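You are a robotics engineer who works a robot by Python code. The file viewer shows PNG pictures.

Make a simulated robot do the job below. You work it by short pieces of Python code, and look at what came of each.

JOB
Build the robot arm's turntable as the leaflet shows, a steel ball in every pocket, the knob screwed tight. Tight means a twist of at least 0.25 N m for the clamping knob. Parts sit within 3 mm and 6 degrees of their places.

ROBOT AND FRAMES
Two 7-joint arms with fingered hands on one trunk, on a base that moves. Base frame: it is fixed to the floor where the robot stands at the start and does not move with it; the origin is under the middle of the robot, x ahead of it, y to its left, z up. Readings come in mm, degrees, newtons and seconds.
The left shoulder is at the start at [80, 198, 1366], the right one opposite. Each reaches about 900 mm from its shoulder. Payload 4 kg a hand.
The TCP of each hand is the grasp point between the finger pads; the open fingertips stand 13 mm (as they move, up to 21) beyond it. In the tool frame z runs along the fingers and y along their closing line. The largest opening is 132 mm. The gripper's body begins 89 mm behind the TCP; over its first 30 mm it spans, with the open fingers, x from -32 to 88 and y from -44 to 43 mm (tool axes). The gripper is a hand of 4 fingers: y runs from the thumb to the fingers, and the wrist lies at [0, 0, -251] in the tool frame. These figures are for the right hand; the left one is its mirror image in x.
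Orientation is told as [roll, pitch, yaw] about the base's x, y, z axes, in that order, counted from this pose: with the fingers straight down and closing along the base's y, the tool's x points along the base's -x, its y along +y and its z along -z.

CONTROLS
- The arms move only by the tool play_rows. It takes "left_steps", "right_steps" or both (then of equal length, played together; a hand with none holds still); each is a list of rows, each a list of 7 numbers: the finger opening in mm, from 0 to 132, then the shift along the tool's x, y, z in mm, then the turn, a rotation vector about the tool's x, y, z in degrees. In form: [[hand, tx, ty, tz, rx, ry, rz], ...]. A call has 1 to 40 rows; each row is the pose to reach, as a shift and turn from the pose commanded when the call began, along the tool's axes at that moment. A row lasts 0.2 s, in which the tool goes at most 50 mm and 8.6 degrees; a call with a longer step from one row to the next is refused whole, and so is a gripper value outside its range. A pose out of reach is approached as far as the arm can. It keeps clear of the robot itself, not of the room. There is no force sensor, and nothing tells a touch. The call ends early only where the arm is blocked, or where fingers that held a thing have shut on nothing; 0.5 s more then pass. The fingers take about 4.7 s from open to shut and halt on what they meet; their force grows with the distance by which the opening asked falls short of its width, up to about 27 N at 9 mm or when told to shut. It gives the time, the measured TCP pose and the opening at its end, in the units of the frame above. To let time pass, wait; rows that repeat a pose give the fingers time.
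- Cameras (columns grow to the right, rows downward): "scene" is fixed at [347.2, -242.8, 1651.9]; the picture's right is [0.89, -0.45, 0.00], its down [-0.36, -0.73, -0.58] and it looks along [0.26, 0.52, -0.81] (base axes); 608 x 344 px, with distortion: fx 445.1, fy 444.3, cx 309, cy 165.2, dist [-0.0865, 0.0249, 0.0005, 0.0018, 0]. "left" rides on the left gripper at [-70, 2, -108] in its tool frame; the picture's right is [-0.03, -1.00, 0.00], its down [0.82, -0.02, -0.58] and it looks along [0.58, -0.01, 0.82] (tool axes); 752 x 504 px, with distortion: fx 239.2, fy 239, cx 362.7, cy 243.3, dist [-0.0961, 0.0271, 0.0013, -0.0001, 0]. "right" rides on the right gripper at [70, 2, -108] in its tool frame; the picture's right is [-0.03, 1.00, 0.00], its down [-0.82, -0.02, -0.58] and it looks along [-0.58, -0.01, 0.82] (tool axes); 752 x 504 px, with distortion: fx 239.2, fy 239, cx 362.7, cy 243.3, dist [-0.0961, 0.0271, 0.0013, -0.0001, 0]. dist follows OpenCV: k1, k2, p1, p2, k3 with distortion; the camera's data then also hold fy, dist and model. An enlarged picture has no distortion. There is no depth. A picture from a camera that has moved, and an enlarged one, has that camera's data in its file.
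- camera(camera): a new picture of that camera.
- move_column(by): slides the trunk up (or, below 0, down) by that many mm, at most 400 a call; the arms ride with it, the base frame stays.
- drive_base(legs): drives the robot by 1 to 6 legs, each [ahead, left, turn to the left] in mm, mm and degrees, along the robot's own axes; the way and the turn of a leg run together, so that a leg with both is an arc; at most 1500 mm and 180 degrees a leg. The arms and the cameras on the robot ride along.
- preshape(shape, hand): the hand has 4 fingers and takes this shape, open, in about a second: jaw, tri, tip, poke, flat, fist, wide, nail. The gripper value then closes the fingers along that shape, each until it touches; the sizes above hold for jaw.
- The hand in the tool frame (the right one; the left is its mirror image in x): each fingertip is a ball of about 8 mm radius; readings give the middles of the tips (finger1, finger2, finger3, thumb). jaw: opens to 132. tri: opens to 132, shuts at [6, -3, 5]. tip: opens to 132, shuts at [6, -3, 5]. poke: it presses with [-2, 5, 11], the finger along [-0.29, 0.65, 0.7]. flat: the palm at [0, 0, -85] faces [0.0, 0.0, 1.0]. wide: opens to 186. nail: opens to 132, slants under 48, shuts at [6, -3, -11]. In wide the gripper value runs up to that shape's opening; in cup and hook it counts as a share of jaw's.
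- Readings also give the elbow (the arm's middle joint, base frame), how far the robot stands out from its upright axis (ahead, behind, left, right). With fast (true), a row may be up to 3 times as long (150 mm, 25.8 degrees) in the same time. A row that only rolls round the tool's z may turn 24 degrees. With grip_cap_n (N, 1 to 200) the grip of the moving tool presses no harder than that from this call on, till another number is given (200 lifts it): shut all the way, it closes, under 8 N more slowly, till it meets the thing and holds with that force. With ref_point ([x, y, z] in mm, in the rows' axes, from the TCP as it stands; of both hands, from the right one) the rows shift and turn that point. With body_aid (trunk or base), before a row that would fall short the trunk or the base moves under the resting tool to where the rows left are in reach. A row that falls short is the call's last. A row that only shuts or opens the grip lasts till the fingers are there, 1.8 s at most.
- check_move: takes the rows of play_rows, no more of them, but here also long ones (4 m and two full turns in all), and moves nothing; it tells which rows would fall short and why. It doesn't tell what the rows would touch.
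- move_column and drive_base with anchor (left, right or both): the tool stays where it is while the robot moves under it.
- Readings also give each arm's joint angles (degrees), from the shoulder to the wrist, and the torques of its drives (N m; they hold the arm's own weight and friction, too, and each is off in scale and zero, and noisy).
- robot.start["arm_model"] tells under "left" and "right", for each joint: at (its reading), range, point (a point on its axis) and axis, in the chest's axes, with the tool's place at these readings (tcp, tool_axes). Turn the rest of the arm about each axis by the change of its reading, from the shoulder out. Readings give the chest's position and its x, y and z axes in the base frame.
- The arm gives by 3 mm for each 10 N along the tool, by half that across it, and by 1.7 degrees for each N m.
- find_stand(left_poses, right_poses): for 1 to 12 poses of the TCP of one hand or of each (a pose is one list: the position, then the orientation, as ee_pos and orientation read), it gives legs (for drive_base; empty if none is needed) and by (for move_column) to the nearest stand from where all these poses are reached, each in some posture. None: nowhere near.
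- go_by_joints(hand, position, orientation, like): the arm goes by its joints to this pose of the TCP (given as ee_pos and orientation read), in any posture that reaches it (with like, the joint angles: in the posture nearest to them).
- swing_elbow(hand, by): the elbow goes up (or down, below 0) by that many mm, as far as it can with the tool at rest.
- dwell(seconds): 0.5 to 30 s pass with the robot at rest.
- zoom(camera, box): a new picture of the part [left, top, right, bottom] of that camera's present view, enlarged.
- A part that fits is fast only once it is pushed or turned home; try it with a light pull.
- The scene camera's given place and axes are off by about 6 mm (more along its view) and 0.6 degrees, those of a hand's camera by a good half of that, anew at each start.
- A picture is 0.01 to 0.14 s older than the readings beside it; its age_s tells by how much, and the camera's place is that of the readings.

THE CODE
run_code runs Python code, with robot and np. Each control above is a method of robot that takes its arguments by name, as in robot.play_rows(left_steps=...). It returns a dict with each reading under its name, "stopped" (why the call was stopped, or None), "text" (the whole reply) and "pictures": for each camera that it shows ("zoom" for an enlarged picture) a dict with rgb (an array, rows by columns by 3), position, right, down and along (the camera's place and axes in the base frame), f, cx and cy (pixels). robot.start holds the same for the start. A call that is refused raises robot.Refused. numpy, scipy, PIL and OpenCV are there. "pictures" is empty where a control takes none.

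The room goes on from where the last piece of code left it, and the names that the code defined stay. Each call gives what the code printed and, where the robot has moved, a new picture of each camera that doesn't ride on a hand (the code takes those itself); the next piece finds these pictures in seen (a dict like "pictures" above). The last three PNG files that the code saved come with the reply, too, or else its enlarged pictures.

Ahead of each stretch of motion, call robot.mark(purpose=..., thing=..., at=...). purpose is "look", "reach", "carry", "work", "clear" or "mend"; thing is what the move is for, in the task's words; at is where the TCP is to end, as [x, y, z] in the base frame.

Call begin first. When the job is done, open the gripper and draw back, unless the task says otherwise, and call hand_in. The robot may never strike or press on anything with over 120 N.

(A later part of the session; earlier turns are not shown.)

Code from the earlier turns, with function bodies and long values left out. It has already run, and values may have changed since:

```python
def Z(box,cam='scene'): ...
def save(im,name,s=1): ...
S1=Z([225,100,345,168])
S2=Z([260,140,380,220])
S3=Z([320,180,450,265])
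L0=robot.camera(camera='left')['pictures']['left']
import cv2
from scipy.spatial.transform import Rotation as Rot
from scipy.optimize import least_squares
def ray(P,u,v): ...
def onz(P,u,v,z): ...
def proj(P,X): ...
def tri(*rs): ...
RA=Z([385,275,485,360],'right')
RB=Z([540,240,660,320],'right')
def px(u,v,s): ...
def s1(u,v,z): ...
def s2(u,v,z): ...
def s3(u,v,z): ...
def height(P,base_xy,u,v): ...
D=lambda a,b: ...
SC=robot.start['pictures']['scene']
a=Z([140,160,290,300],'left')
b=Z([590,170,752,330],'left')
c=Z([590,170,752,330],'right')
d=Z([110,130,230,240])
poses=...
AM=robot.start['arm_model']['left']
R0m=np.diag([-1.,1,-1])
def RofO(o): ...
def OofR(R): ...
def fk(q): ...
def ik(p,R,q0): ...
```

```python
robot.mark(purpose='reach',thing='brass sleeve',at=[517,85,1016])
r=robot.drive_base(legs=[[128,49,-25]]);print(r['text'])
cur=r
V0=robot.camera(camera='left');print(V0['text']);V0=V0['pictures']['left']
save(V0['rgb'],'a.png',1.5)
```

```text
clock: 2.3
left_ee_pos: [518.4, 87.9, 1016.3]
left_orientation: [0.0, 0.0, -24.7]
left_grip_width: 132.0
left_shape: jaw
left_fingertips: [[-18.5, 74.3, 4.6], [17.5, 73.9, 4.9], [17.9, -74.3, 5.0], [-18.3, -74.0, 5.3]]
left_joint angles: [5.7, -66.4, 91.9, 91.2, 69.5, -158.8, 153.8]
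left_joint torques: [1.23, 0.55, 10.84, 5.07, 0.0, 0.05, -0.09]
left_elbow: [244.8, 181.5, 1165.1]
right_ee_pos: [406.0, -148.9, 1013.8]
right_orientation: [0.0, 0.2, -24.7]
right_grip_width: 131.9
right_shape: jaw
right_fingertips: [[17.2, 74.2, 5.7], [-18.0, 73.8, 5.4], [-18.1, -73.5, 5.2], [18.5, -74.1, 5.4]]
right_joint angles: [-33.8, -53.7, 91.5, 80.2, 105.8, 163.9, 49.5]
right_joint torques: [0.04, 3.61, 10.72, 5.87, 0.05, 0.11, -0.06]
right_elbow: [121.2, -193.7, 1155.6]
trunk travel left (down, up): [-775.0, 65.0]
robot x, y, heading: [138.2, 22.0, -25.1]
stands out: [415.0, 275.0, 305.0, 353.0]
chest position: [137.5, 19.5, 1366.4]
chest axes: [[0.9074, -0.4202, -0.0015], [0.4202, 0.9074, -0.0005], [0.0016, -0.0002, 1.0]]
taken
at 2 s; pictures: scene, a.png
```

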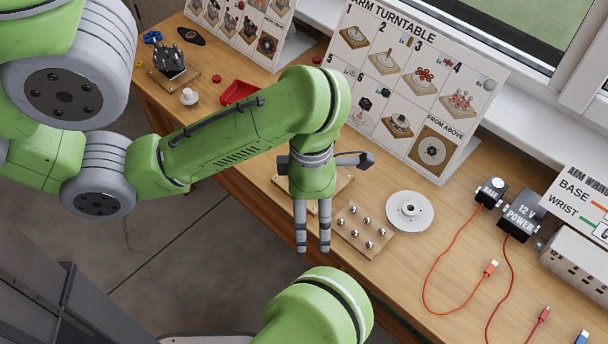

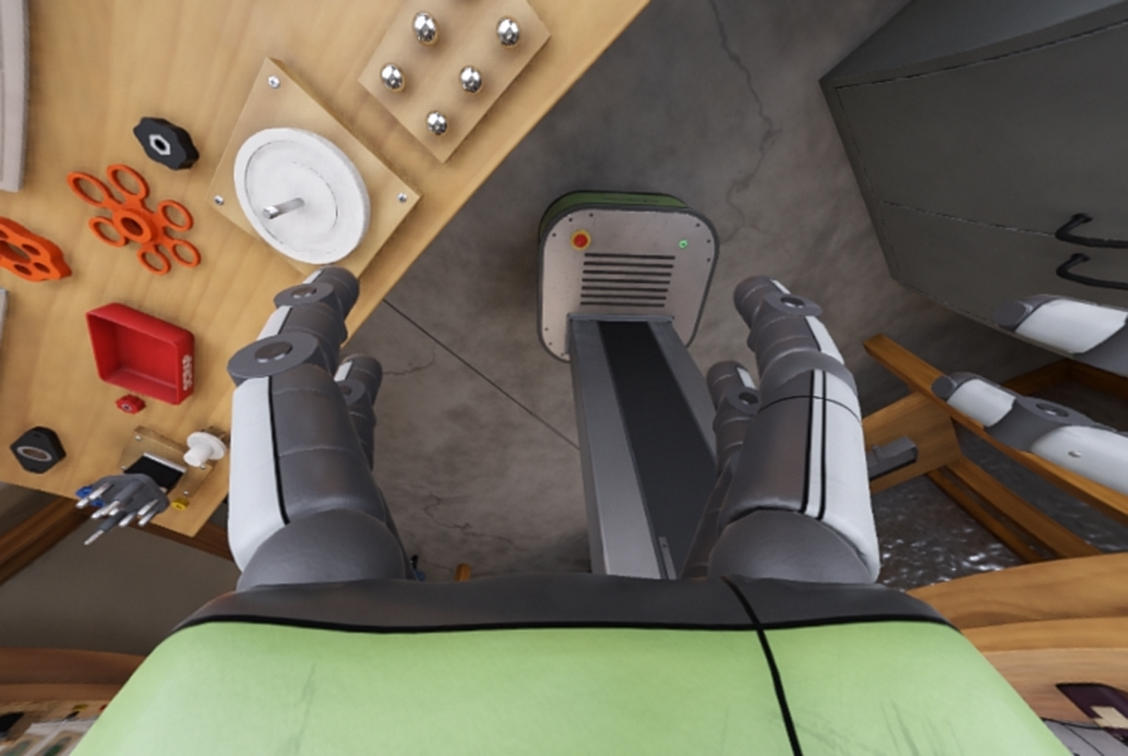

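```python
def pose(r=None):
    r=r or cur
    return np.array(r['left_ee_pos'],float),RofO(r['left_orientation'])
CAMp=np.array([-70.,2,-108])
def full(cam='left'):
    P=robot.camera(camera=cam)['pictures'][cam];P['tcp']=pose();return P
def zat(X,rad,cam='left',F=None):
    F=F or full(cam)
    X=np.array(X,float)
    pts=proj(F,[X+rad*np.array(d) for d in [(1,0,0),(-1,0,0),(0,1,0),(0,-1,0),(.7,.7,0),(-.7,.7,0),(.7,-.7,0),(-.7,-.7,0),(0,0,.5),(0,0,-.5)]])
    H,W=F['rgb'].shape[:2]
    lo=pts.min(0);hi=pts.max(0);c=(lo+hi)/2
    w=max(hi[0]-lo[0],(hi[1]-lo[1])*W/H,W/6);w=min(w,W-1);h=w*H/W
    l=np.clip(c[0]-w/2,0,W-w);t=np.clip(c[1]-h/2,0,H-h)
    P=Z([int(l),int(t),int(l+w),int(t+h)],cam);P['tcp']=pose();return P
cmd_p,cmd_R=pose();cmd_g=132.
def show(r=None):
    r=r or cur
    print('t',r['clock'],'pos',r['left_ee_pos'],'ori',r['left_orientation'],'grip',r['left_grip_width'],'stopped',r['stopped'],'| cmd',cmd_p,OofR(cmd_R))
    print('  tips',r['left_fingertips'],'\n  q',r['left_joint angles'],'tau',r['left_joint torques'])
def play(seq,**kw):
    global cur,cmd_p,cmd_R,cmd_g
    for i in range(0,len(seq),40):
        part=seq[i:i+40]
        rows=[[float(g),*map(float,cmd_R.T@(p-cmd_p)),*map(float,Rot.from_matrix(cmd_R.T@R).as_rotvec(degrees=True))] for g,p,R in part]
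        cur=robot.play_rows(left_steps=rows,**kw)
        cmd_g,cmd_p,cmd_R=part[-1][0],np.array(part[-1][1],float),part[-1][2]
        if cur['stopped']:
            print('STOPPED',cur['text']);cmd_p,cmd_R=pose();break
    return cur
def path(wps,v=40,w=7.5,blend=True):
    # wps: list of (pos,R,grip[,speed mm/row]); smooth rows through them
    P=[cmd_p]+[np.array(a[0],float) for a in wps];Rs=[cmd_R]+[a[1] for a in wps];G=[cmd_g]+[a[2] for a in wps]
    rv=[Rot.from_matrix(Rs[i+1]@Rs[i].T).as_rotvec(degrees=True) for i in range(len(wps))]
    dur=[max(np.linalg.norm(P[i+1]-P[i])/(wps[i][3] if len(wps[i])>3 else v),np.linalg.norm(rv[i])/w,abs(G[i+1]-G[i])/6,0.3) for i in range(len(wps))]
    tt=np.r_[0,np.cumsum(dur)];hw=0.9 if blend else 0.01
    n=int(np.ceil(tt[-1]+2*hw));seq=[]
    for k in range(1,n+1):
        t=-hw+(tt[-1]+2*hw)*k/n;ts=t+np.linspace(-hw,hw,21)
        p=np.array([np.interp(ts,tt,np.array(P)[:,j]).mean() for j in range(3)]);g=np.interp(ts,tt,G).mean()
        s=np.interp(ts,tt,np.arange(len(P))).mean();i=min(int(s),len(wps)-1)
        seq.append((float(np.clip(g,0,132)),p,Rot.from_rotvec(rv[i]*(s-i),degrees=True).as_matrix()@Rs[i]))
    return seq
def go(*wps,v=40,w=7.5,**kw):
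    play(path(list(wps),v,w),**kw);show()
Y=lambda yaw:RofO([0,0,yaw])
views=[]
def snap(**things):
    F=full();d={'full':F,'r':cur}
    for k,(X,rad) in things.items(): d[k]=zat(X,rad,F=F)
    views.append(d);return d
def grid(ims,name,s=1,cols=2):
    ims=[i['rgb'] if isinstance(i,dict) else i for i in ims]
    H=max(i.shape[0] for i in ims);W=max(i.shape[1] for i in ims);n=-(-len(ims)//cols)
    G=np.zeros((H*n,W*min(cols,len(ims)),3),np.uint8)
    for k,i in enumerate(ims): G[k//cols*H:k//cols*H+i.shape[0],k%cols*W:k%cols*W+i.shape[1]]=i
    save(G,name,s)
d=snap(base=([613,271,812],85),cage=([668,447,786],60),knob=([698,355,792],30),balls=([645,110,800],70))
grid([d[k] for k in ['base','cage','knob','balls']],'a.png')
p,R=pose();F=d['full'];print(R.T@(F['position']-p),R.T@F['right'],R.T@F['down'],R.T@F['along'])
for k in ['full','base','cage']: print({a:b for a,b in d[k].items() if a not in('rgb','tcp')})
```

```text
[ -69.45    0.24 -107.  ] [-0.02 -1.   -0.  ] [ 0.81 -0.02 -0.58] [ 0.58 -0.01  0.81]
{'position': array([ 581.6,   59.1, 1123.3]), 'right': array([-0.4 , -0.92,  0.  ]), 'down': array([-0.75,  0.32,  0.58]), 'along': array([-0.53,  0.23, -0.81]), 'f': 239.2, 'cx': 362.7, 'cy': 243.3, 'fy': 239.0, 'dist': array([-0.1 ,  0.03,  0.  , -0.  ,  0.  ]), 'model': 'radial', 'age_s': 0.119}
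{'position': array([ 581.6,   59.1, 1123.3]), 'right': array([-0.4 , -0.92,  0.  ]), 'down': array([-0.75,  0.32,  0.58]), 'along': array([-0.53,  0.23, -0.81]), 'f': 804.2, 'cx': 979.9, 'cy': 671.3, 'age_s': 0.119}
{'position': array([ 581.6,   59.1, 1123.3]), 'right': array([-0.4 , -0.92,  0.  ]), 'down': array([-0.75,  0.32,  0.58]), 'along': array([-0.53,  0.23, -0.81]), 'f': 1289.2, 'cx': 1969.4, 'cy': 825.0, 'age_s': 0.119}
at 2 s; pictures: a.png
```

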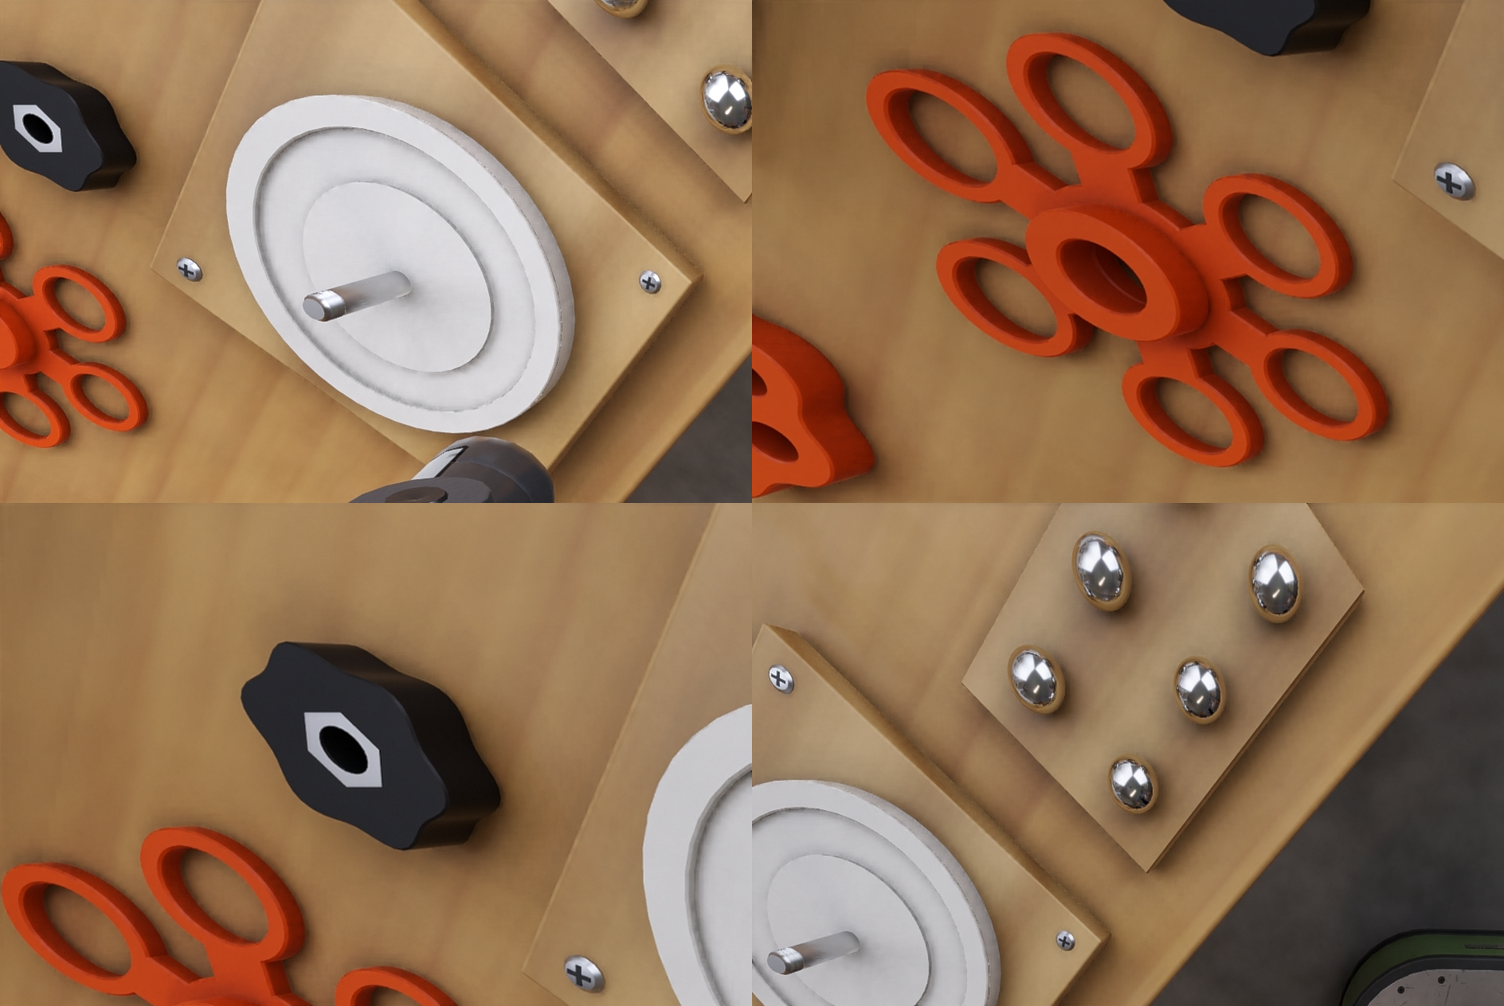

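```python
p,R=pose(robot.start);print(R.T@(L0['position']-p),R.T@L0['right'],R.T@L0['down'],R.T@L0['along'])
robot.mark(purpose='reach',thing='brass sleeve',at=[509,435,812])
cur=robot.preshape(shape='tri',hand='left');show()
F=full();p,R=pose();print(R.T@(F['position']-p))
save(F['rgb'],'a.png',1.3)
```

```text
[ -68.9    3.1 -107.4] [-0.03 -1.    0.  ] [ 0.81 -0.02 -0.58] [ 0.58 -0.01  0.81]
t 3.2 pos [517.2, 86.7, 1014.7] ori [0.0, 0.0, -24.7] grip 132.0 stopped None | cmd [ 518.4   87.9 1016.3] [  0.    0.  -24.7]
  tips [[-18.5, 74.3, 4.6], [17.5, 73.9, 4.9], [17.9, -74.3, 5.0], [-18.3, -74.0, 5.3]] 
  q [5.7, -66.5, 91.9, 91.2, 69.5, -158.8, 153.8] tau [1.09, 0.95, 10.71, 5.11, -0.03, 0.07, -0.09]
[ -68.86    2.72 -108.6 ]
at 3 s; pictures: scene, a.png
```

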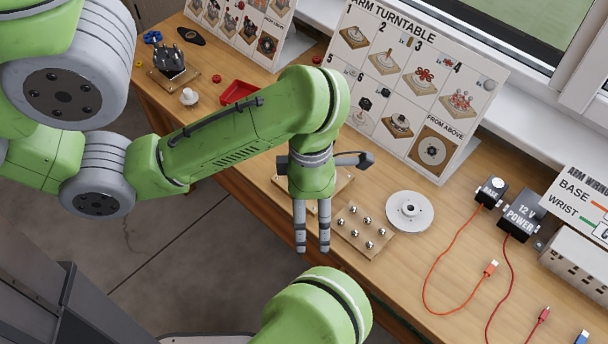

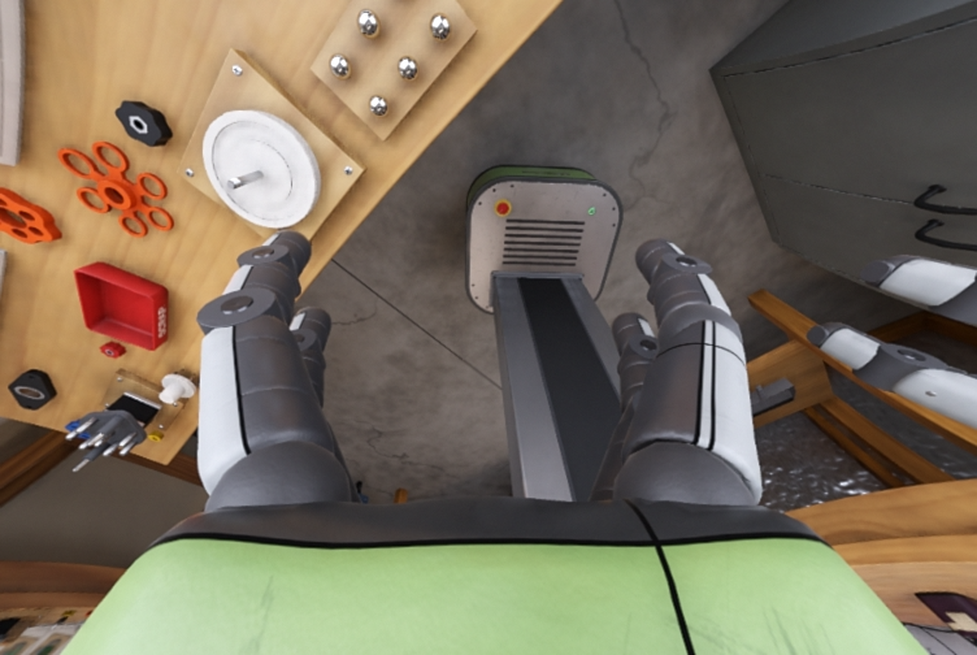

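```python
print(F['position'])
cmd_p=np.array([517.8,87.2,1015.5])
go(([512,290,930],Y(-62),80))
d=snap(base=([613,271,812],85),cage=([668,447,786],60),knob=([698,355,792],30),sleeve=([509,435,800],30))
grid([d[k] for k in ['base','cage','knob','sleeve']],'a.png');save(d['full']['rgb'],'b.png',1.3)
print(cmd_R.T@(d['full']['position']-cmd_p))
```

```text
[ 580.9   60.4 1123.3]
t 3.8 pos [517.9, 89.7, 1014.0] ori [-0.1, 0.1, -25.5] grip 130.1 stopped None | cmd [512. 290. 930.] [  0.   0. -62.]
  tips [[-18.1, 73.4, 4.6], [18.5, 73.4, 5.7], [18.2, -72.8, 5.2], [-17.4, -72.5, 5.2]] 
  q [6.2, -66.3, 91.4, 91.5, 69.6, -158.9, 152.8] tau [0.74, 0.59, 10.66, 5.32, -0.1, 0.13, -0.04]
[-233.36  -45.7  -192.  ]
at 4 s; pictures: scene, a.png, b.png
```

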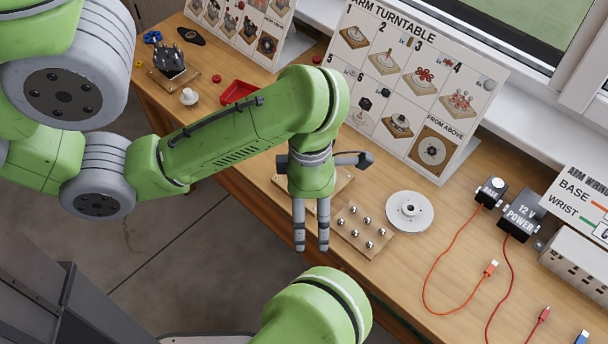

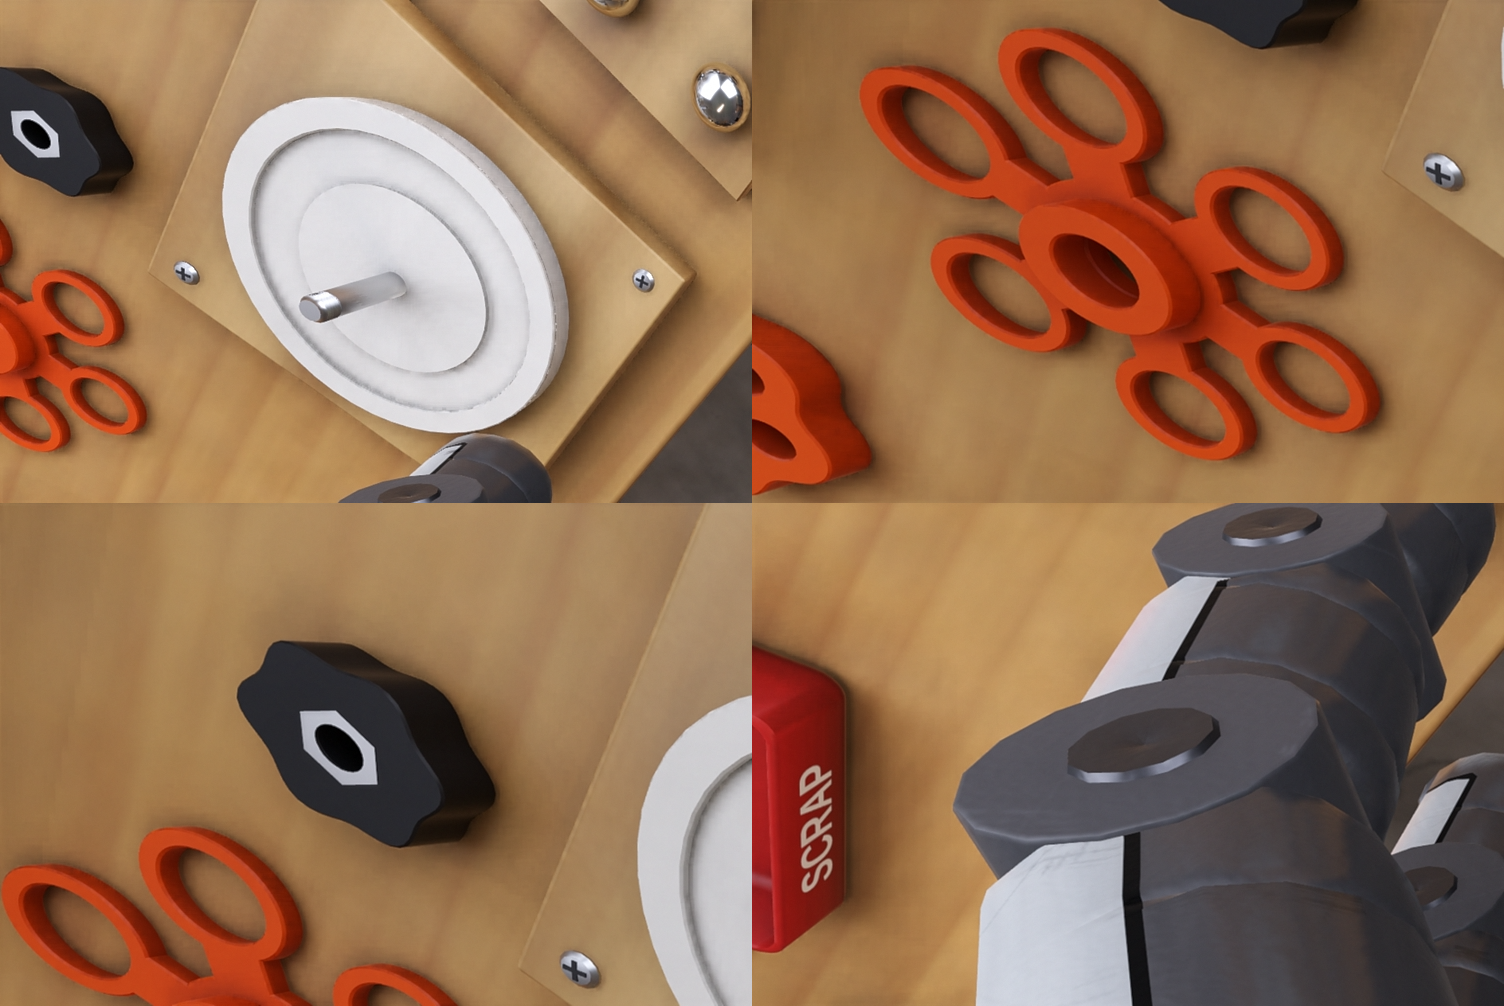

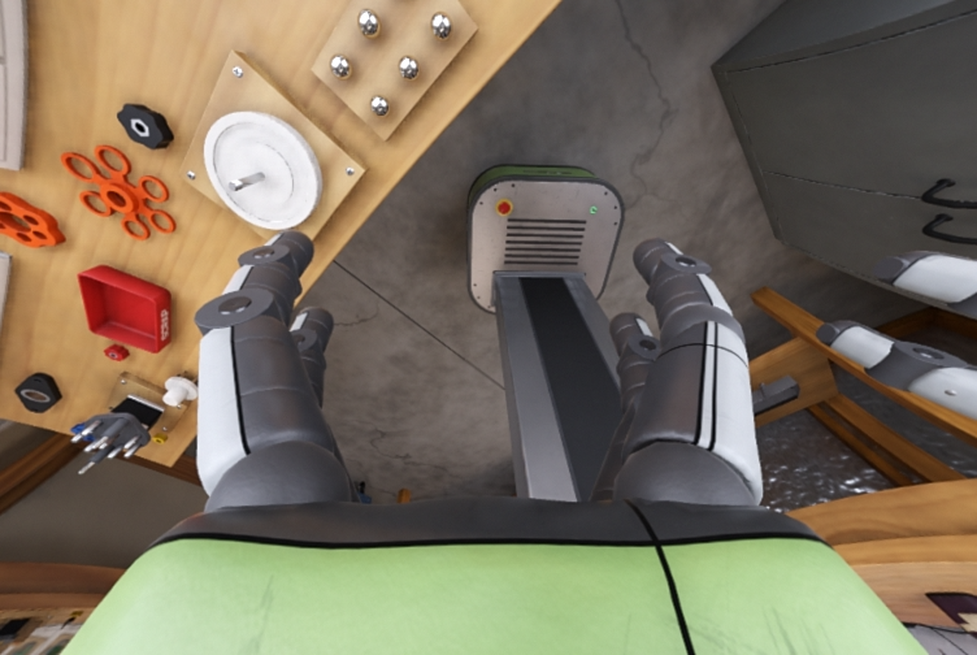

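```python
print(cur['text']);print(cur.keys())
cmd_p,cmd_R=pose();cmd_g=130
def check(seq):
    rows=[[float(g),*map(float,cmd_R.T@(p-cmd_p)),*map(float,Rot.from_matrix(cmd_R.T@R).as_rotvec(degrees=True))] for g,p,R in seq]
    return robot.check_move(left_steps=rows[:40])
print(check(path([([512,290,930],Y(-62),80)])))
```

```text
clock: 3.8
left_ee_pos: [517.9, 89.7, 1014.0]
left_orientation: [-0.1, 0.1, -25.5]
left_grip_width: 130.1
left_shape: tri
left_fingertips: [[-18.1, 73.4, 4.6], [18.5, 73.4, 5.7], [18.2, -72.8, 5.2], [-17.4, -72.5, 5.2]]
left_joint angles: [6.2, -66.3, 91.4, 91.5, 69.6, -158.9, 152.8]
left_joint torques: [0.74, 0.59, 10.66, 5.32, -0.1, 0.13, -0.04]
left_elbow: [243.3, 181.1, 1160.4]
left hand out of reach, approached as far as the arm can: row 1 (row 1: the arm would meet the robot's body; short by 4.0 mm and 1.0 degrees)
right_ee_pos: [403.3, -149.1, 1015.2]
right_orientation: [0.0, 0.2, -24.7]
right_grip_width: 131.9
right_shape: jaw
right_fingertips: [[17.2, 74.2, 5.7], [-18.0, 73.8, 5.4], [-18.1, -73.5, 5.2], [18.5, -74.1, 5.4]]
right_joint angles: [-33.8, -53.7, 91.5, 80.2, 105.8, 163.9, 49.6]
right_joint torques: [0.26, 4.16, 10.5, 6.31, 0.07, 0.07, -0.06]
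right_elbow: [121.2, -193.7, 1155.6]
left joints allow a turn about the tool's z of: [330.0, -20.0]
trunk travel left (down, up): [-775.0, 65.0]
robot x, y, heading: [138.2, 22.1, -25.1]
stands out: [413.0, 275.0, 306.0, 353.0]
chest position: [134.9, 19.8, 1364.7]
chest axes: [[0.9074, -0.4202, -0.0006], [0.4202, 0.9074, -0.0003], [0.0007, 0.0, 1.0]]
dict_keys(['stopped', 'text', 'clock', 'left_ee_pos', 'left_orientation', 'left_grip_width', 'left_shape', 'left_fingertips', 'left_joint angles', 'left_joint torques', 'left_elbow', 'left hand out of reach, approached as far as the arm can', 'right_ee_pos', 'right_orientation', 'right_grip_width', 'right_shape', 'right_fingertips', 'right_joint angles', 'right_joint torques', 'right_elbow', "left joints allow a turn about the tool's z of", 'trunk travel left (down, up)', 'robot x, y, heading', 'stands out', 'chest position', 'chest axes', 'pictures'])
{'stopped': None, 'text': "left hand would fall short: row 1, 2, 3, 4, 5, 6, 7, 8, 9, 10, 11 (row 1: the arm would meet the robot's body; short by 6.0 mm and 1.0 degrees; another posture of the arm reaches the last pose; with body_aid the robot looks for a place from which the rows are in reach)\nleft fingertips at the last pose, as now bent (base frame): [[583.0, 308.0, 927.0], [566.0, 340.0, 927.0], [438.0, 271.0, 926.0], [455.0, 239.0, 926.0]]", 'left hand would fall short': "row 1, 2, 3, 4, 5, 6, 7, 8, 9, 10, 11 (row 1: the arm would meet the robot's body; short by 6.0 mm and 1.0 degrees; another posture of the arm reaches the last pose; with body_aid the robot looks for a place from which the rows are in reach)", 'left fingertips at the last pose, as now bent (base frame)': [[583.0, 308.0, 927.0], [566.0, 340.0, 927.0], [438.0, 271.0, 926.0], [455.0, 239.0, 926.0]], 'pictures':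 {}}
at 4 s; pictures: scene
```

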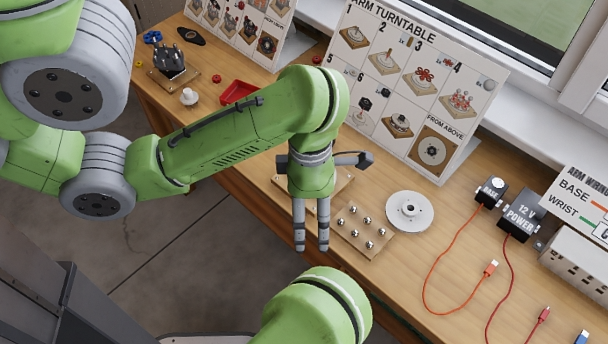

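```python
views.pop()
def chk(wps):
    r=check([(a[2],np.array(a[0],float),a[1]) for a in wps]);return r.get('left hand would fall short','ok')
print(chk([([570,150,970],Y(-40),100),([550,300,920],Y(-62),80),([503,452,860],Y(-70),40),([503,452,812],Y(-70),40),([503,452,860],Y(-70),40),([607,288,910],Y(-70),40),([607,288,820],Y(-70),40),([570,260,820],Y(-70),40),([570,260,890],Y(-70),40),([606,150,880],Y(-70),40),([606,150,805],Y(-70),40)]))
print(chk([([560,280,920],Y(-62),80),([503,452,860],Y(-70),40)]))
print(chk([([590,250,930],Y(-62),80),([503,452,860],Y(-70),40)]))
print(check(path([([575,160,970],Y(-40),108),([545,310,915],Y(-62),75)]))['text'])
```

```text
row 1, 2, 3, 4, 5, 6, 7, 8, 9, 10, 11 (row 1: the arm would meet the robot's body; short by 91.0 mm and 14.0 degrees; another posture of the arm reaches the last pose; with body_aid the robot looks for a place from which the rows are in reach)
row 1, 2 (row 1: the arm would meet the robot's body; short by 216.0 mm and 36.0 degrees; another posture of the arm reaches the last pose; with body_aid the robot looks for a place from which the rows are in reach)
row 1, 2 (row 1: the arm would meet the robot's body; short by 195.0 mm and 36.0 degrees; another posture of the arm reaches the last pose; with body_aid the robot looks for a place from which the rows are in reach)
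left hand would fall short: row 1, 2, 3, 4, 5, 6, 7, 8, 9, 10, 11 (row 1: the arm would meet the robot's body; short by 8.0 mm and 1.0 degrees; another posture of the arm reaches the last pose; with body_aid the robot looks for a place from which the rows are in reach)
left fingertips at the last pose, as now bent (base frame): [[616.0, 329.0, 912.0], [599.0, 360.0, 912.0], [470.0, 291.0, 911.0], [487.0, 260.0, 911.0]]
at 4 s; pictures: scene
```

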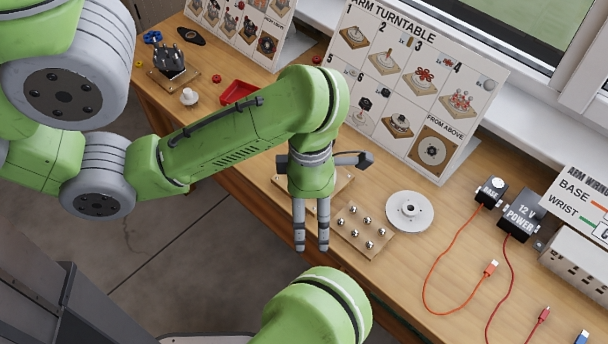

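```python
rest=[([550,300,920],Y(-62),80),([503,452,860],Y(-70),40),([503,452,812],Y(-70),40),([503,452,860],Y(-70),40),([607,288,910],Y(-70),40),([607,288,820],Y(-70),40),([570,260,820],Y(-70),40),([570,260,890],Y(-70),40),([606,150,880],Y(-70),40),([606,150,805],Y(-70),40)]
for dd,az,dz in [(50,-20,0),(50,-20,-30),(100,-20,-30),(100,-10,-30),(100,0,-30),(100,15,-30),(50,-30,-30)]:
    p1=cmd_p+[dd*np.cos(np.radians(az)),dd*np.sin(np.radians(az)),dz]
    print(dd,az,dz,p1,chk([(p1,Y(-35),110)]+rest))
```

```text
50 -20 0 [ 564.88   72.6  1014.  ] row 2, 3, 4, 5, 6, 7, 8, 9, 10, 11 (row 2: the arm would meet the robot's body; short by 242.0 mm and 27.0 degrees; another posture of the arm reaches the last pose; with body_aid the robot looks for a place from which the rows are in reach)
50 -20 -30 [564.88  72.6  984.  ] row 2, 3, 4, 5, 6, 7, 8, 9, 10, 11 (row 2: the arm would meet the robot's body; short by 231.0 mm and 27.0 degrees; another posture of the arm reaches the last pose; with body_aid the robot looks for a place from which the rows are in reach)
100 -20 -30 [611.87  55.5  984.  ] ok
100 -10 -30 [616.38  72.34 984.  ] row 1, 2, 3, 4, 5, 6, 7, 8, 9, 10, 11 (row 1: the arm would meet the robot's body; short by 103.0 mm and 9.0 degrees; another posture of the arm reaches the last pose; with body_aid the robot looks for a place from which the rows are in reach)
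100 0 -30 [617.9  89.7 984. ] row 1, 2, 3, 4, 5, 6, 7, 8, 9, 10, 11 (row 1: the arm would meet the robot's body; short by 104.0 mm and 9.0 degrees; another posture of the arm reaches the last pose; with body_aid the robot looks for a place from which the rows are in reach)
100 15 -30 [614.49 115.58 984.  ] row 1, 2, 3, 4, 5, 6, 7, 8, 9, 10, 11 (row 1: the arm would meet the robot's body; short by 104.0 mm and 9.0 degrees; another posture of the arm reaches the last pose; with body_aid the robot looks for a place from which the rows are in reach)
50 -30 -30 [561.2  64.7 984. ] row 2, 3, 4, 5, 6, 7, 8, 9, 10, 11 (row 2: the arm would meet the robot's body; short by 229.0 mm and 26.0 degrees; another posture of the arm reaches the last pose; with body_aid the robot looks for a place from which the rows are in reach)
at 4 s; pictures: scene
```

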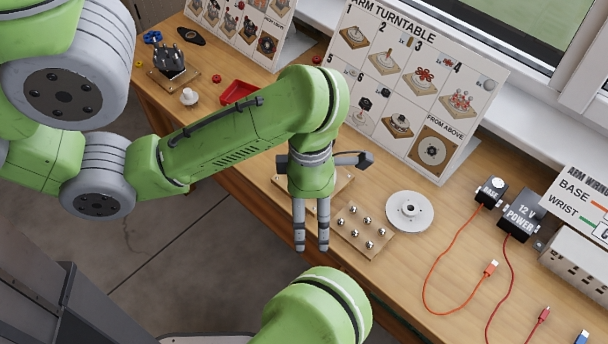

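```python
def play(seq,**kw):
    global cur,cmd_p,cmd_R,cmd_g
    for i in range(0,len(seq),40):
        part=seq[i:i+40]
        rows=[[float(g),*map(float,cmd_R.T@(p-cmd_p)),*map(float,Rot.from_matrix(cmd_R.T@R).as_rotvec(degrees=True))] for g,p,R in part]
        c=robot.check_move(left_steps=rows)
        if 'left hand would fall short' in c: raise RuntimeError(c['text'])
        cur=robot.play_rows(left_steps=rows,**kw)
        cmd_g,cmd_p,cmd_R=part[-1][0],np.array(part[-1][1],float),part[-1][2]
        extra={k:cur[k] for k in cur if k not in robot.start and 'allow a turn' not in k}
        if extra: print('EXTRA',extra)
        if cur['stopped'] or any('out of reach' in k for k in cur):
            cmd_p,cmd_R=pose();raise RuntimeError(cur['text'])
    return cur
robot.mark(purpose='reach',thing='brass sleeve',at=[509,435,812])
go(([615,52,984],Y(-35),114),([550,300,920],Y(-62),70))
d=snap(base=([613,271,812],85),cage=([668,447,786],60),knob=([698,355,792],30),sleeve=([509,435,800],30))
grid([d[k] for k in ['base','cage','knob','sleeve']],'a.png');save(d['full']['rgb'],'b.png',1.3)
print(cmd_R.T@(d['full']['position']-cmd_p))
```

```text
t 6.7 pos [548.7, 300.0, 920.8] ori [0.2, -0.2, -61.6] grip 60.4 stopped None | cmd [550. 300. 920.] [  0.   0. -62.]
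  tips [[-18.1, 35.7, 5.2], [17.8, 35.6, 5.5], [17.7, -36.7, 5.3], [-19.3, -40.7, 4.7]] 
  q [52.8, -35.4, 55.9, 93.0, 61.4, -149.2, 61.7] tau [0.7, 3.38, 10.05, 5.43, -0.09, 0.1, -0.04]
[ -66.64    1.15 -108.  ]
at 7 s; pictures: scene, a.png, b.png
```

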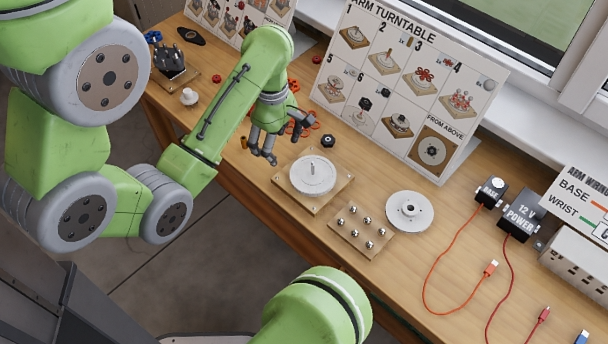

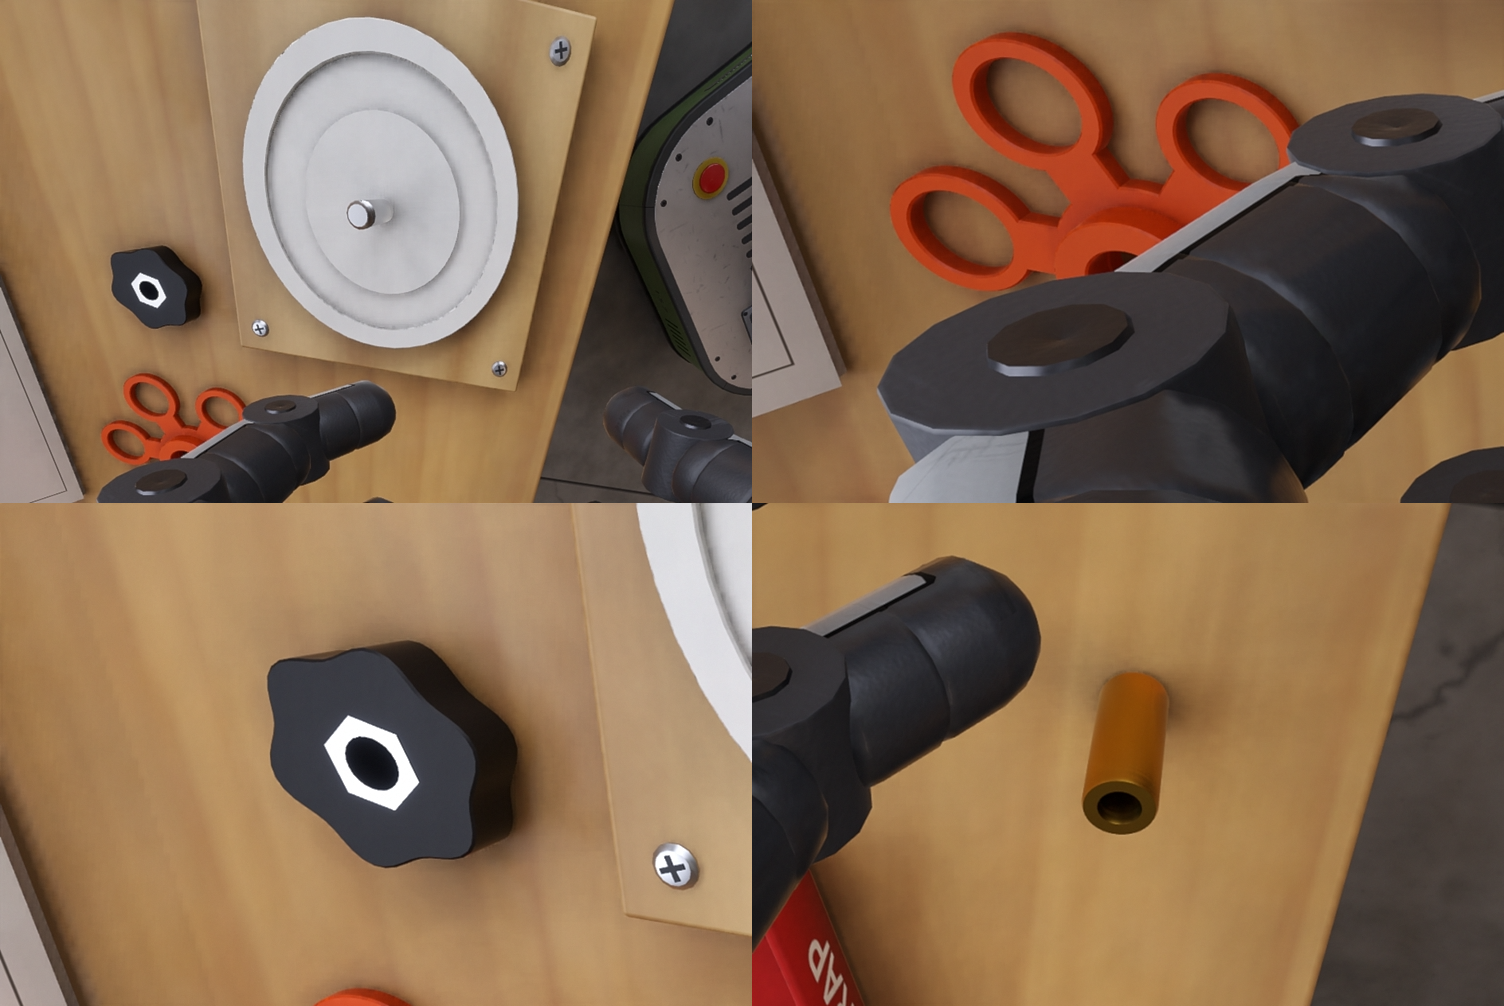

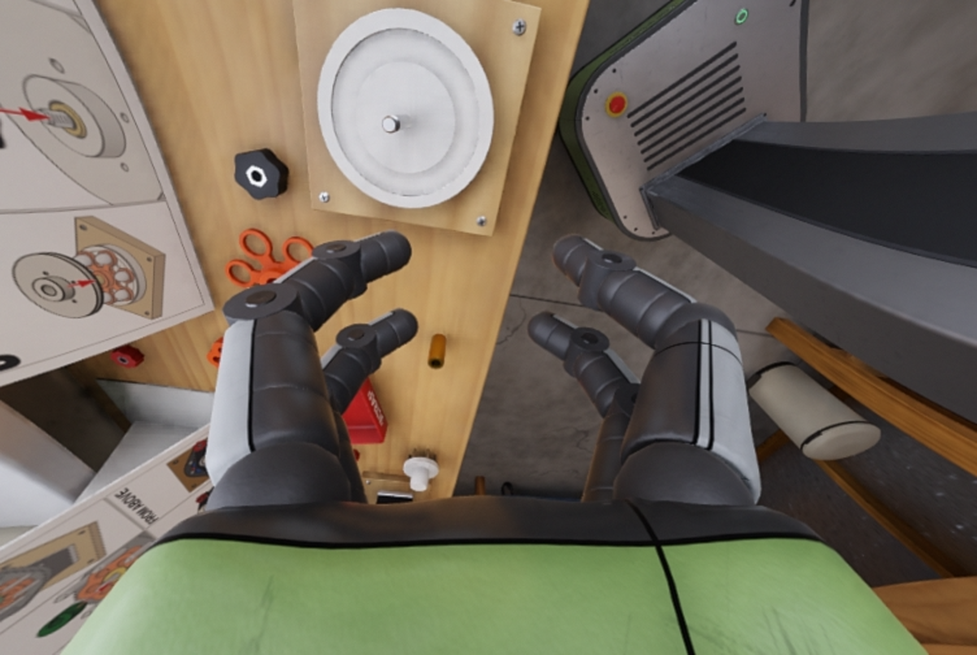

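```python
obs=[]  # (view key, picture, point name, u, v)
def ob(k,P,**pts):
    for n,(u,v) in pts.items(): obs.append((k,P,n,u,v))
g=lambda u,v:(u%752,v%503)
ob(0,views[0]['base'],A=(188.5,269),B=(650,281.5),stud=(313,308.5))
ob(0,views[0]['cage'],A=g(1452,183),hub=g(1101,276))
ob(0,views[0]['knob'],A=g(581,974),knob=g(344,750))
ob(0,views[0]['balls'],C=g(779,679),B=g(1065,940),b1=g(1134,785),b2=g(1201,690),b3=g(1276,584),b4=g(1037,680),b5=g(1103,572))
ob(1,views[1]['base'],A=(260,328),B=(560,51),D=(499.5,369),stud=(359,214))
ob(1,views[1]['knob'],A=g(673,868),knob=g(372,763))
ob(1,views[1]['sleeve'],sleeve=g(1120,807))
h=lambda u,v:px(u,v-553.6,1.6)
ob('s',S2,A=h(428,611),D=h(188.5,814.5),B=h(446,1022),C=h(683,800),stud=h(436,707))
ob('s',S1,A=px(702,394,1.6),knob=px(835,319,1.6),hub=px(615,158,1.6),sleeve=px(150,308,1.6))
ob('s',S3,b1=px(246,341,2),b2=px(360,432,2),b3=px(478,526,2),b4=px(346,241,2),b5=px(460,329,2),b6=px(577,420,2),plate=px(809,224,2))
ob('r',RA,b1=px(694,196,1.5),b2=px(530,237,1.5),b3=px(370,275,1.5),b4=px(721,301,1.5),b5=px(563,339,1.5),b6=px(411,376,1.5),plate=px(451,575,1.5))
ob('r',RB,hub=px(350,613,1.5))
def camR(P): return np.array([P['right'],P['down'],P['along']]).T
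def moved(P,x):  # x: shift (mm) and turn (deg) in the camera's own axes
    R=camR(P);Q=dict(P);Q['position']=P['position']+R@x[:3];R2=R@Rot.from_rotvec(x[3:],degrees=True).as_matrix()
    Q['right'],Q['down'],Q['along']=R2.T;return Q
def BA(verbose=True):
    global COR,PT,MNT
    keys=list(dict.fromkeys(o[0] for o in obs));names=list(dict.fromkeys(o[2] for o in obs))
    X0=[]
    for n in names:
        o=[o for o in obs if o[2]==n][0];X0.append(onz(o[1],o[3],o[4],805))
    nk=len(keys)
    def unpack(x): return x[:6],{k:x[6+6*i:12+6*i] for i,k in enumerate(keys)},{n:x[6+6*nk+3*i:9+6*nk+3*i] for i,n in enumerate(names)}
    def f(x):
        m,c,X=unpack(x);r=[]
        for k,P,n,u,v in obs:
            Q=moved(P,c[k]+(0 if isinstance(k,str) else m));dist=np.linalg.norm(X[n]-Q['position'])
            r+=list((proj(Q,X[n])-[u,v])/np.hypot(0.7,0.12*P['f']/dist))
        r+=list(m/[2.5,2.5,2.5,.3,.3,.3])
        for k in keys: r+=list(c[k]/({'s':[4,4,7,.4,.4,.4],'r':[2.5,2.5,2.5,.3,.3,.3]}.get(k,[.6,.6,.6,.12,.12,.12])))
        for grp in ('ABCD',['b1','b2','b3','b4','b5','b6']):
            zz=np.array([X[n][2] for n in grp]);r+=list((zz-zz.mean())/0.1)
        return np.array(r)
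    s=least_squares(f,np.r_[np.zeros(6+6*nk),np.ravel(X0)])
    MNT,c,PT=unpack(s.x);sd=np.sqrt(np.diag(np.linalg.inv(s.jac.T@s.jac)));ms,_,ps=unpack(sd)
    COR={k:c[k]+(0 if isinstance(k,str) else MNT) for k in keys}
    if verbose:
        print('mount',MNT,'+-',ms,'rms',np.sqrt(np.mean(s.fun[:2*len(obs)]**2)))
        for k in keys: print(k,c[k])
        for n in names: print(n,PT[n],ps[n])
        for i,o in enumerate(obs):
            if np.abs(s.fun[2*i:2*i+2]).max()>2.5: print('outlier',o[0],o[2],s.fun[2*i:2*i+2])
BA()
```

```text
mount [-2.57  0.04  1.16  0.28  0.24  0.22] +- [1.31 1.66 1.83 0.2  0.16 0.17] rms 0.5133323437610668
0 [-0.01 -0.19  0.42  0.05 -0.01  0.07]
1 [-0.13  0.19 -0.35 -0.    0.05 -0.03]
s [ 1.75  0.87  0.23 -0.11  0.12  0.17]
r [-0.8  -0.6  -1.81 -0.02  0.02 -0.2 ]
A [651.27 344.26 795.98] [1.55 1.88 2.47]
B [580.98 192.68 795.96] [1.48 1.48 2.46]
stud [615.85 268.01 854.83] [1.41 1.58 2.37]
hub [671.72 445.13 789.97] [1.82 2.7  2.93]
knob [702.31 354.79 791.42] [1.63 1.97 2.59]
C [691.84 233.72 795.97] [1.53 1.57 2.47]
b1 [615.15 134.45 797.23] [1.51 1.42 2.58]
b2 [629.07  97.05 797.24] [1.54 1.36 2.58]
b3 [642.75  59.72 797.21] [1.58 1.34 2.58]
b4 [654.67 149.   797.2 ] [1.56 1.44 2.58]
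b5 [668.36 111.49 797.23] [1.6  1.38 2.58]
D [540.4  303.3  795.97] [1.57 1.79 2.47]
sleeve [511.99 435.76 812.98] [1.72 2.24 2.66]
b6 [682.37  74.36 797.23] [1.68 1.37 2.58]
plate [770.27  95.56 799.08] [1.95 1.49 2.92]
at 7 s; pictures: none, as the robot has not moved
```

```python
go(([505.8,452.9,845],Y(-70),42))
d=snap(sleeve=([512,436,820],22),cage=([671,445,786],60),knob=([702,355,792],30),base=([590,320,800],70))
grid([d[k] for k in ['sleeve','cage','knob','base']],'a.png');save(d['full']['rgb'],'b.png',1.3)
print(cmd_R.T@(d['full']['position']-cmd_p))
```

```text
t 9.3 pos [504.2, 454.5, 844.8] ori [0.1, 0.0, -69.8] grip 42.9 stopped None | cmd [505.8 452.9 845. ] [  0.   0. -70.]
  tips [[-18.2, 28.8, 5.2], [18.0, 29.1, 5.1], [18.0, -30.0, 4.5], [-18.4, -29.1, 5.0]] 
  q [78.5, -13.0, 32.3, 85.1, 48.1, -131.4, 14.6] tau [1.49, 6.34, 10.55, 5.54, 0.01, 0.01, -0.11]
[ -67.31   -0.13 -107.8 ]
at 9 s; pictures: scene, a.png, b.png
```

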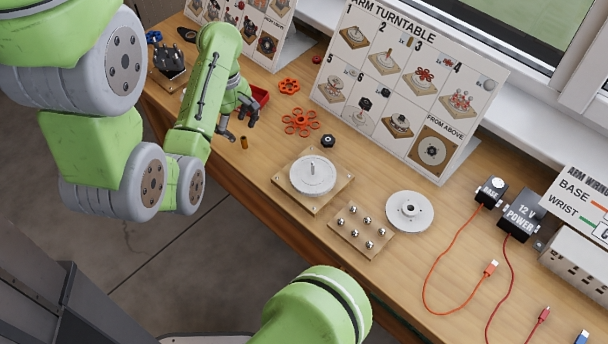

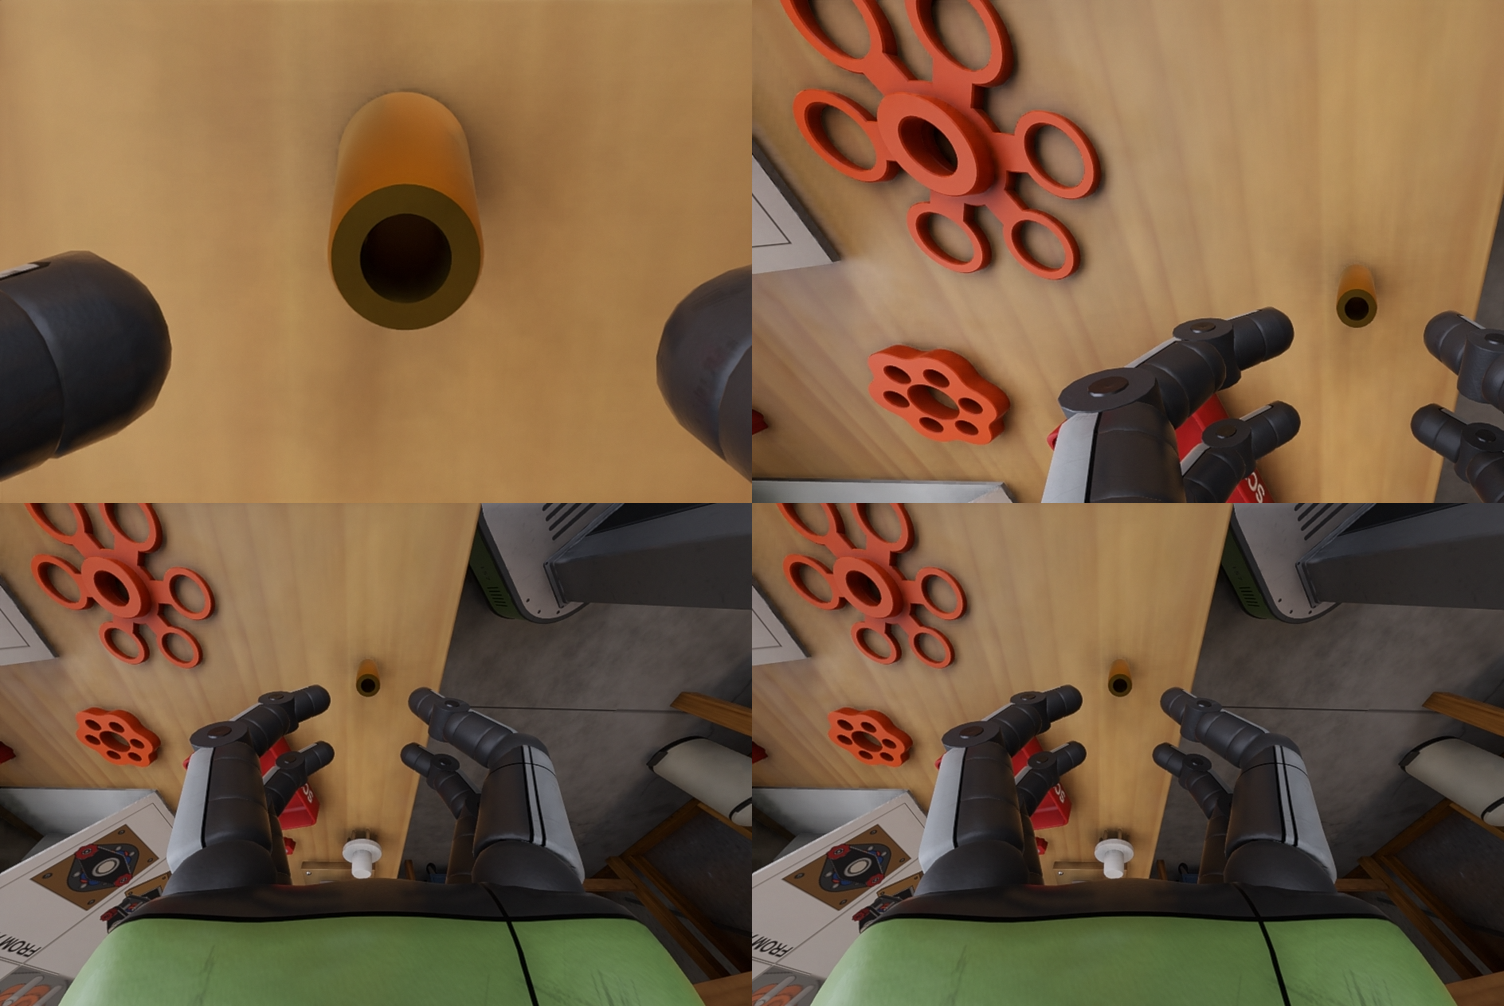

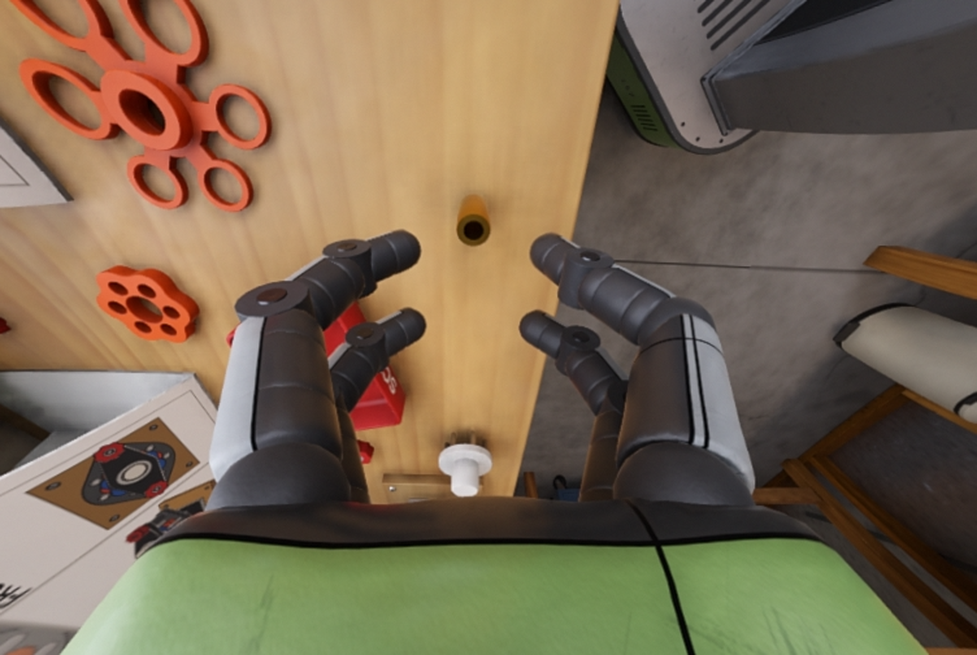

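```python
ob(2,views[2]['sleeve'],sleeve=(405.5,257.5))
ob(2,views[2]['cage'],hub=g(928,143))
BA()
F=views[2]['full'];Fc=moved(F,MNT)
def tool_of(P):  # tool pose implied by a left picture's (uncorrected) data
    R=camR(P)@RCT.T;return P['position']-R@CAMp,R
RCT=np.mean([pose(v['r'])[1].T@camR(v['full']) for v in views]+[pose(robot.start)[1].T@camR(L0)],0);RCT=Rot.from_matrix(RCT).as_matrix()
for v in views:
    p,R=pose(v['r']);print(R.T@(v['full']['position']-p),Rot.from_matrix(R.T@camR(v['full'])@RCT.T).as_rotvec(degrees=True))
tp,tR=tool_of(F);print(tp,OofR(tR))
def draw(P,curves,s=1,col=(0,255,0)):
    im=cv2.resize(P['rgb'],None,fx=s,fy=s,interpolation=cv2.INTER_CUBIC).copy()
    for c in curves:
        for u,v in np.atleast_2d(proj(P,c)): cv2.circle(im,(int(round(((u+.5)*s-.5)*16)),int(round(((v+.5)*s-.5)*16))),14,col,-1,cv2.LINE_AA,4)
    return im
def circ(c,r,n=(0,0,1),N=60):
    n=np.array(n,float);n/=np.linalg.norm(n);a=np.cross([0,1,0] if abs(n[1])<.9 else [1,0,0],n);a/=np.linalg.norm(a);b=np.cross(n,a);t=np.linspace(0,2*np.pi,N,endpoint=False)
    return np.array(c)+r*(np.outer(np.cos(t),a)+np.outer(np.sin(t),b))
TZ=[];ims=[]
for t in [(-18,29,5),(18,29,5),(18,-29.5,5),(-18,-29.2,5)]:
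    X=tp+tR@t;P=zat(X,5,F=F);TZ.append(P);Q=moved(P,MNT)
    ims.append(draw(Q,[circ(X,8,X-Q['position']),X]))
grid(ims,'a.png')
```

```text
mount [-2.4  -0.02  1.13  0.25  0.28  0.18] +- [1.23 1.63 1.8  0.19 0.15 0.16] rms 0.5232555940545063
0 [-0.02 -0.16  0.37  0.04 -0.01  0.07]
1 [-0.04  0.21 -0.32 -0.01  0.05 -0.  ]
s [ 1.8  -0.06  0.11 -0.17  0.1   0.15]
r [-0.77 -0.72 -1.63 -0.04  0.03 -0.16]
2 [-0.07 -0.06  0.02  0.    0.01 -0.04]
A [650.79 344.16 796.06] [1.27 1.51 2.27]
B [580.64 192.59 796.04] [1.36 1.26 2.26]
stud [615.48 267.9  854.92] [1.23 1.34 2.23]
hub [670.81 443.72 791.23] [1.34 1.54 2.27]
knob [701.78 354.69 791.52] [1.32 1.59 2.42]
C [691.44 233.66 796.05] [1.31 1.3  2.27]
b1 [614.81 134.27 797.69] [1.39 1.19 2.24]
b2 [628.73  96.92 797.69] [1.43 1.18 2.24]
b3 [642.41  59.64 797.66] [1.48 1.19 2.24]
b4 [654.27 148.82 797.66] [1.41 1.19 2.24]
b5 [667.96 111.36 797.68] [1.45 1.17 2.24]
D [540.   303.17 796.05] [1.39 1.47 2.27]
sleeve [511.44 435.88 812.77] [1.45 1.59 2.37]
b6 [681.97  74.24 797.69] [1.55 1.2  2.25]
plate [769.82  95.42 799.53] [1.71 1.26 2.57]
[ -69.45    0.24 -107.  ] [0.06 0.11 0.13]
[ -67.64    2.2  -106.96] [-0.01 -0.09  0.03]
[ -69.37    0.77 -108.  ] [-0.08 -0.12 -0.12]
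[502.9  454.47 844.64] [  0.18  -0.12 -69.68]
at 9 s; pictures: a.png
```

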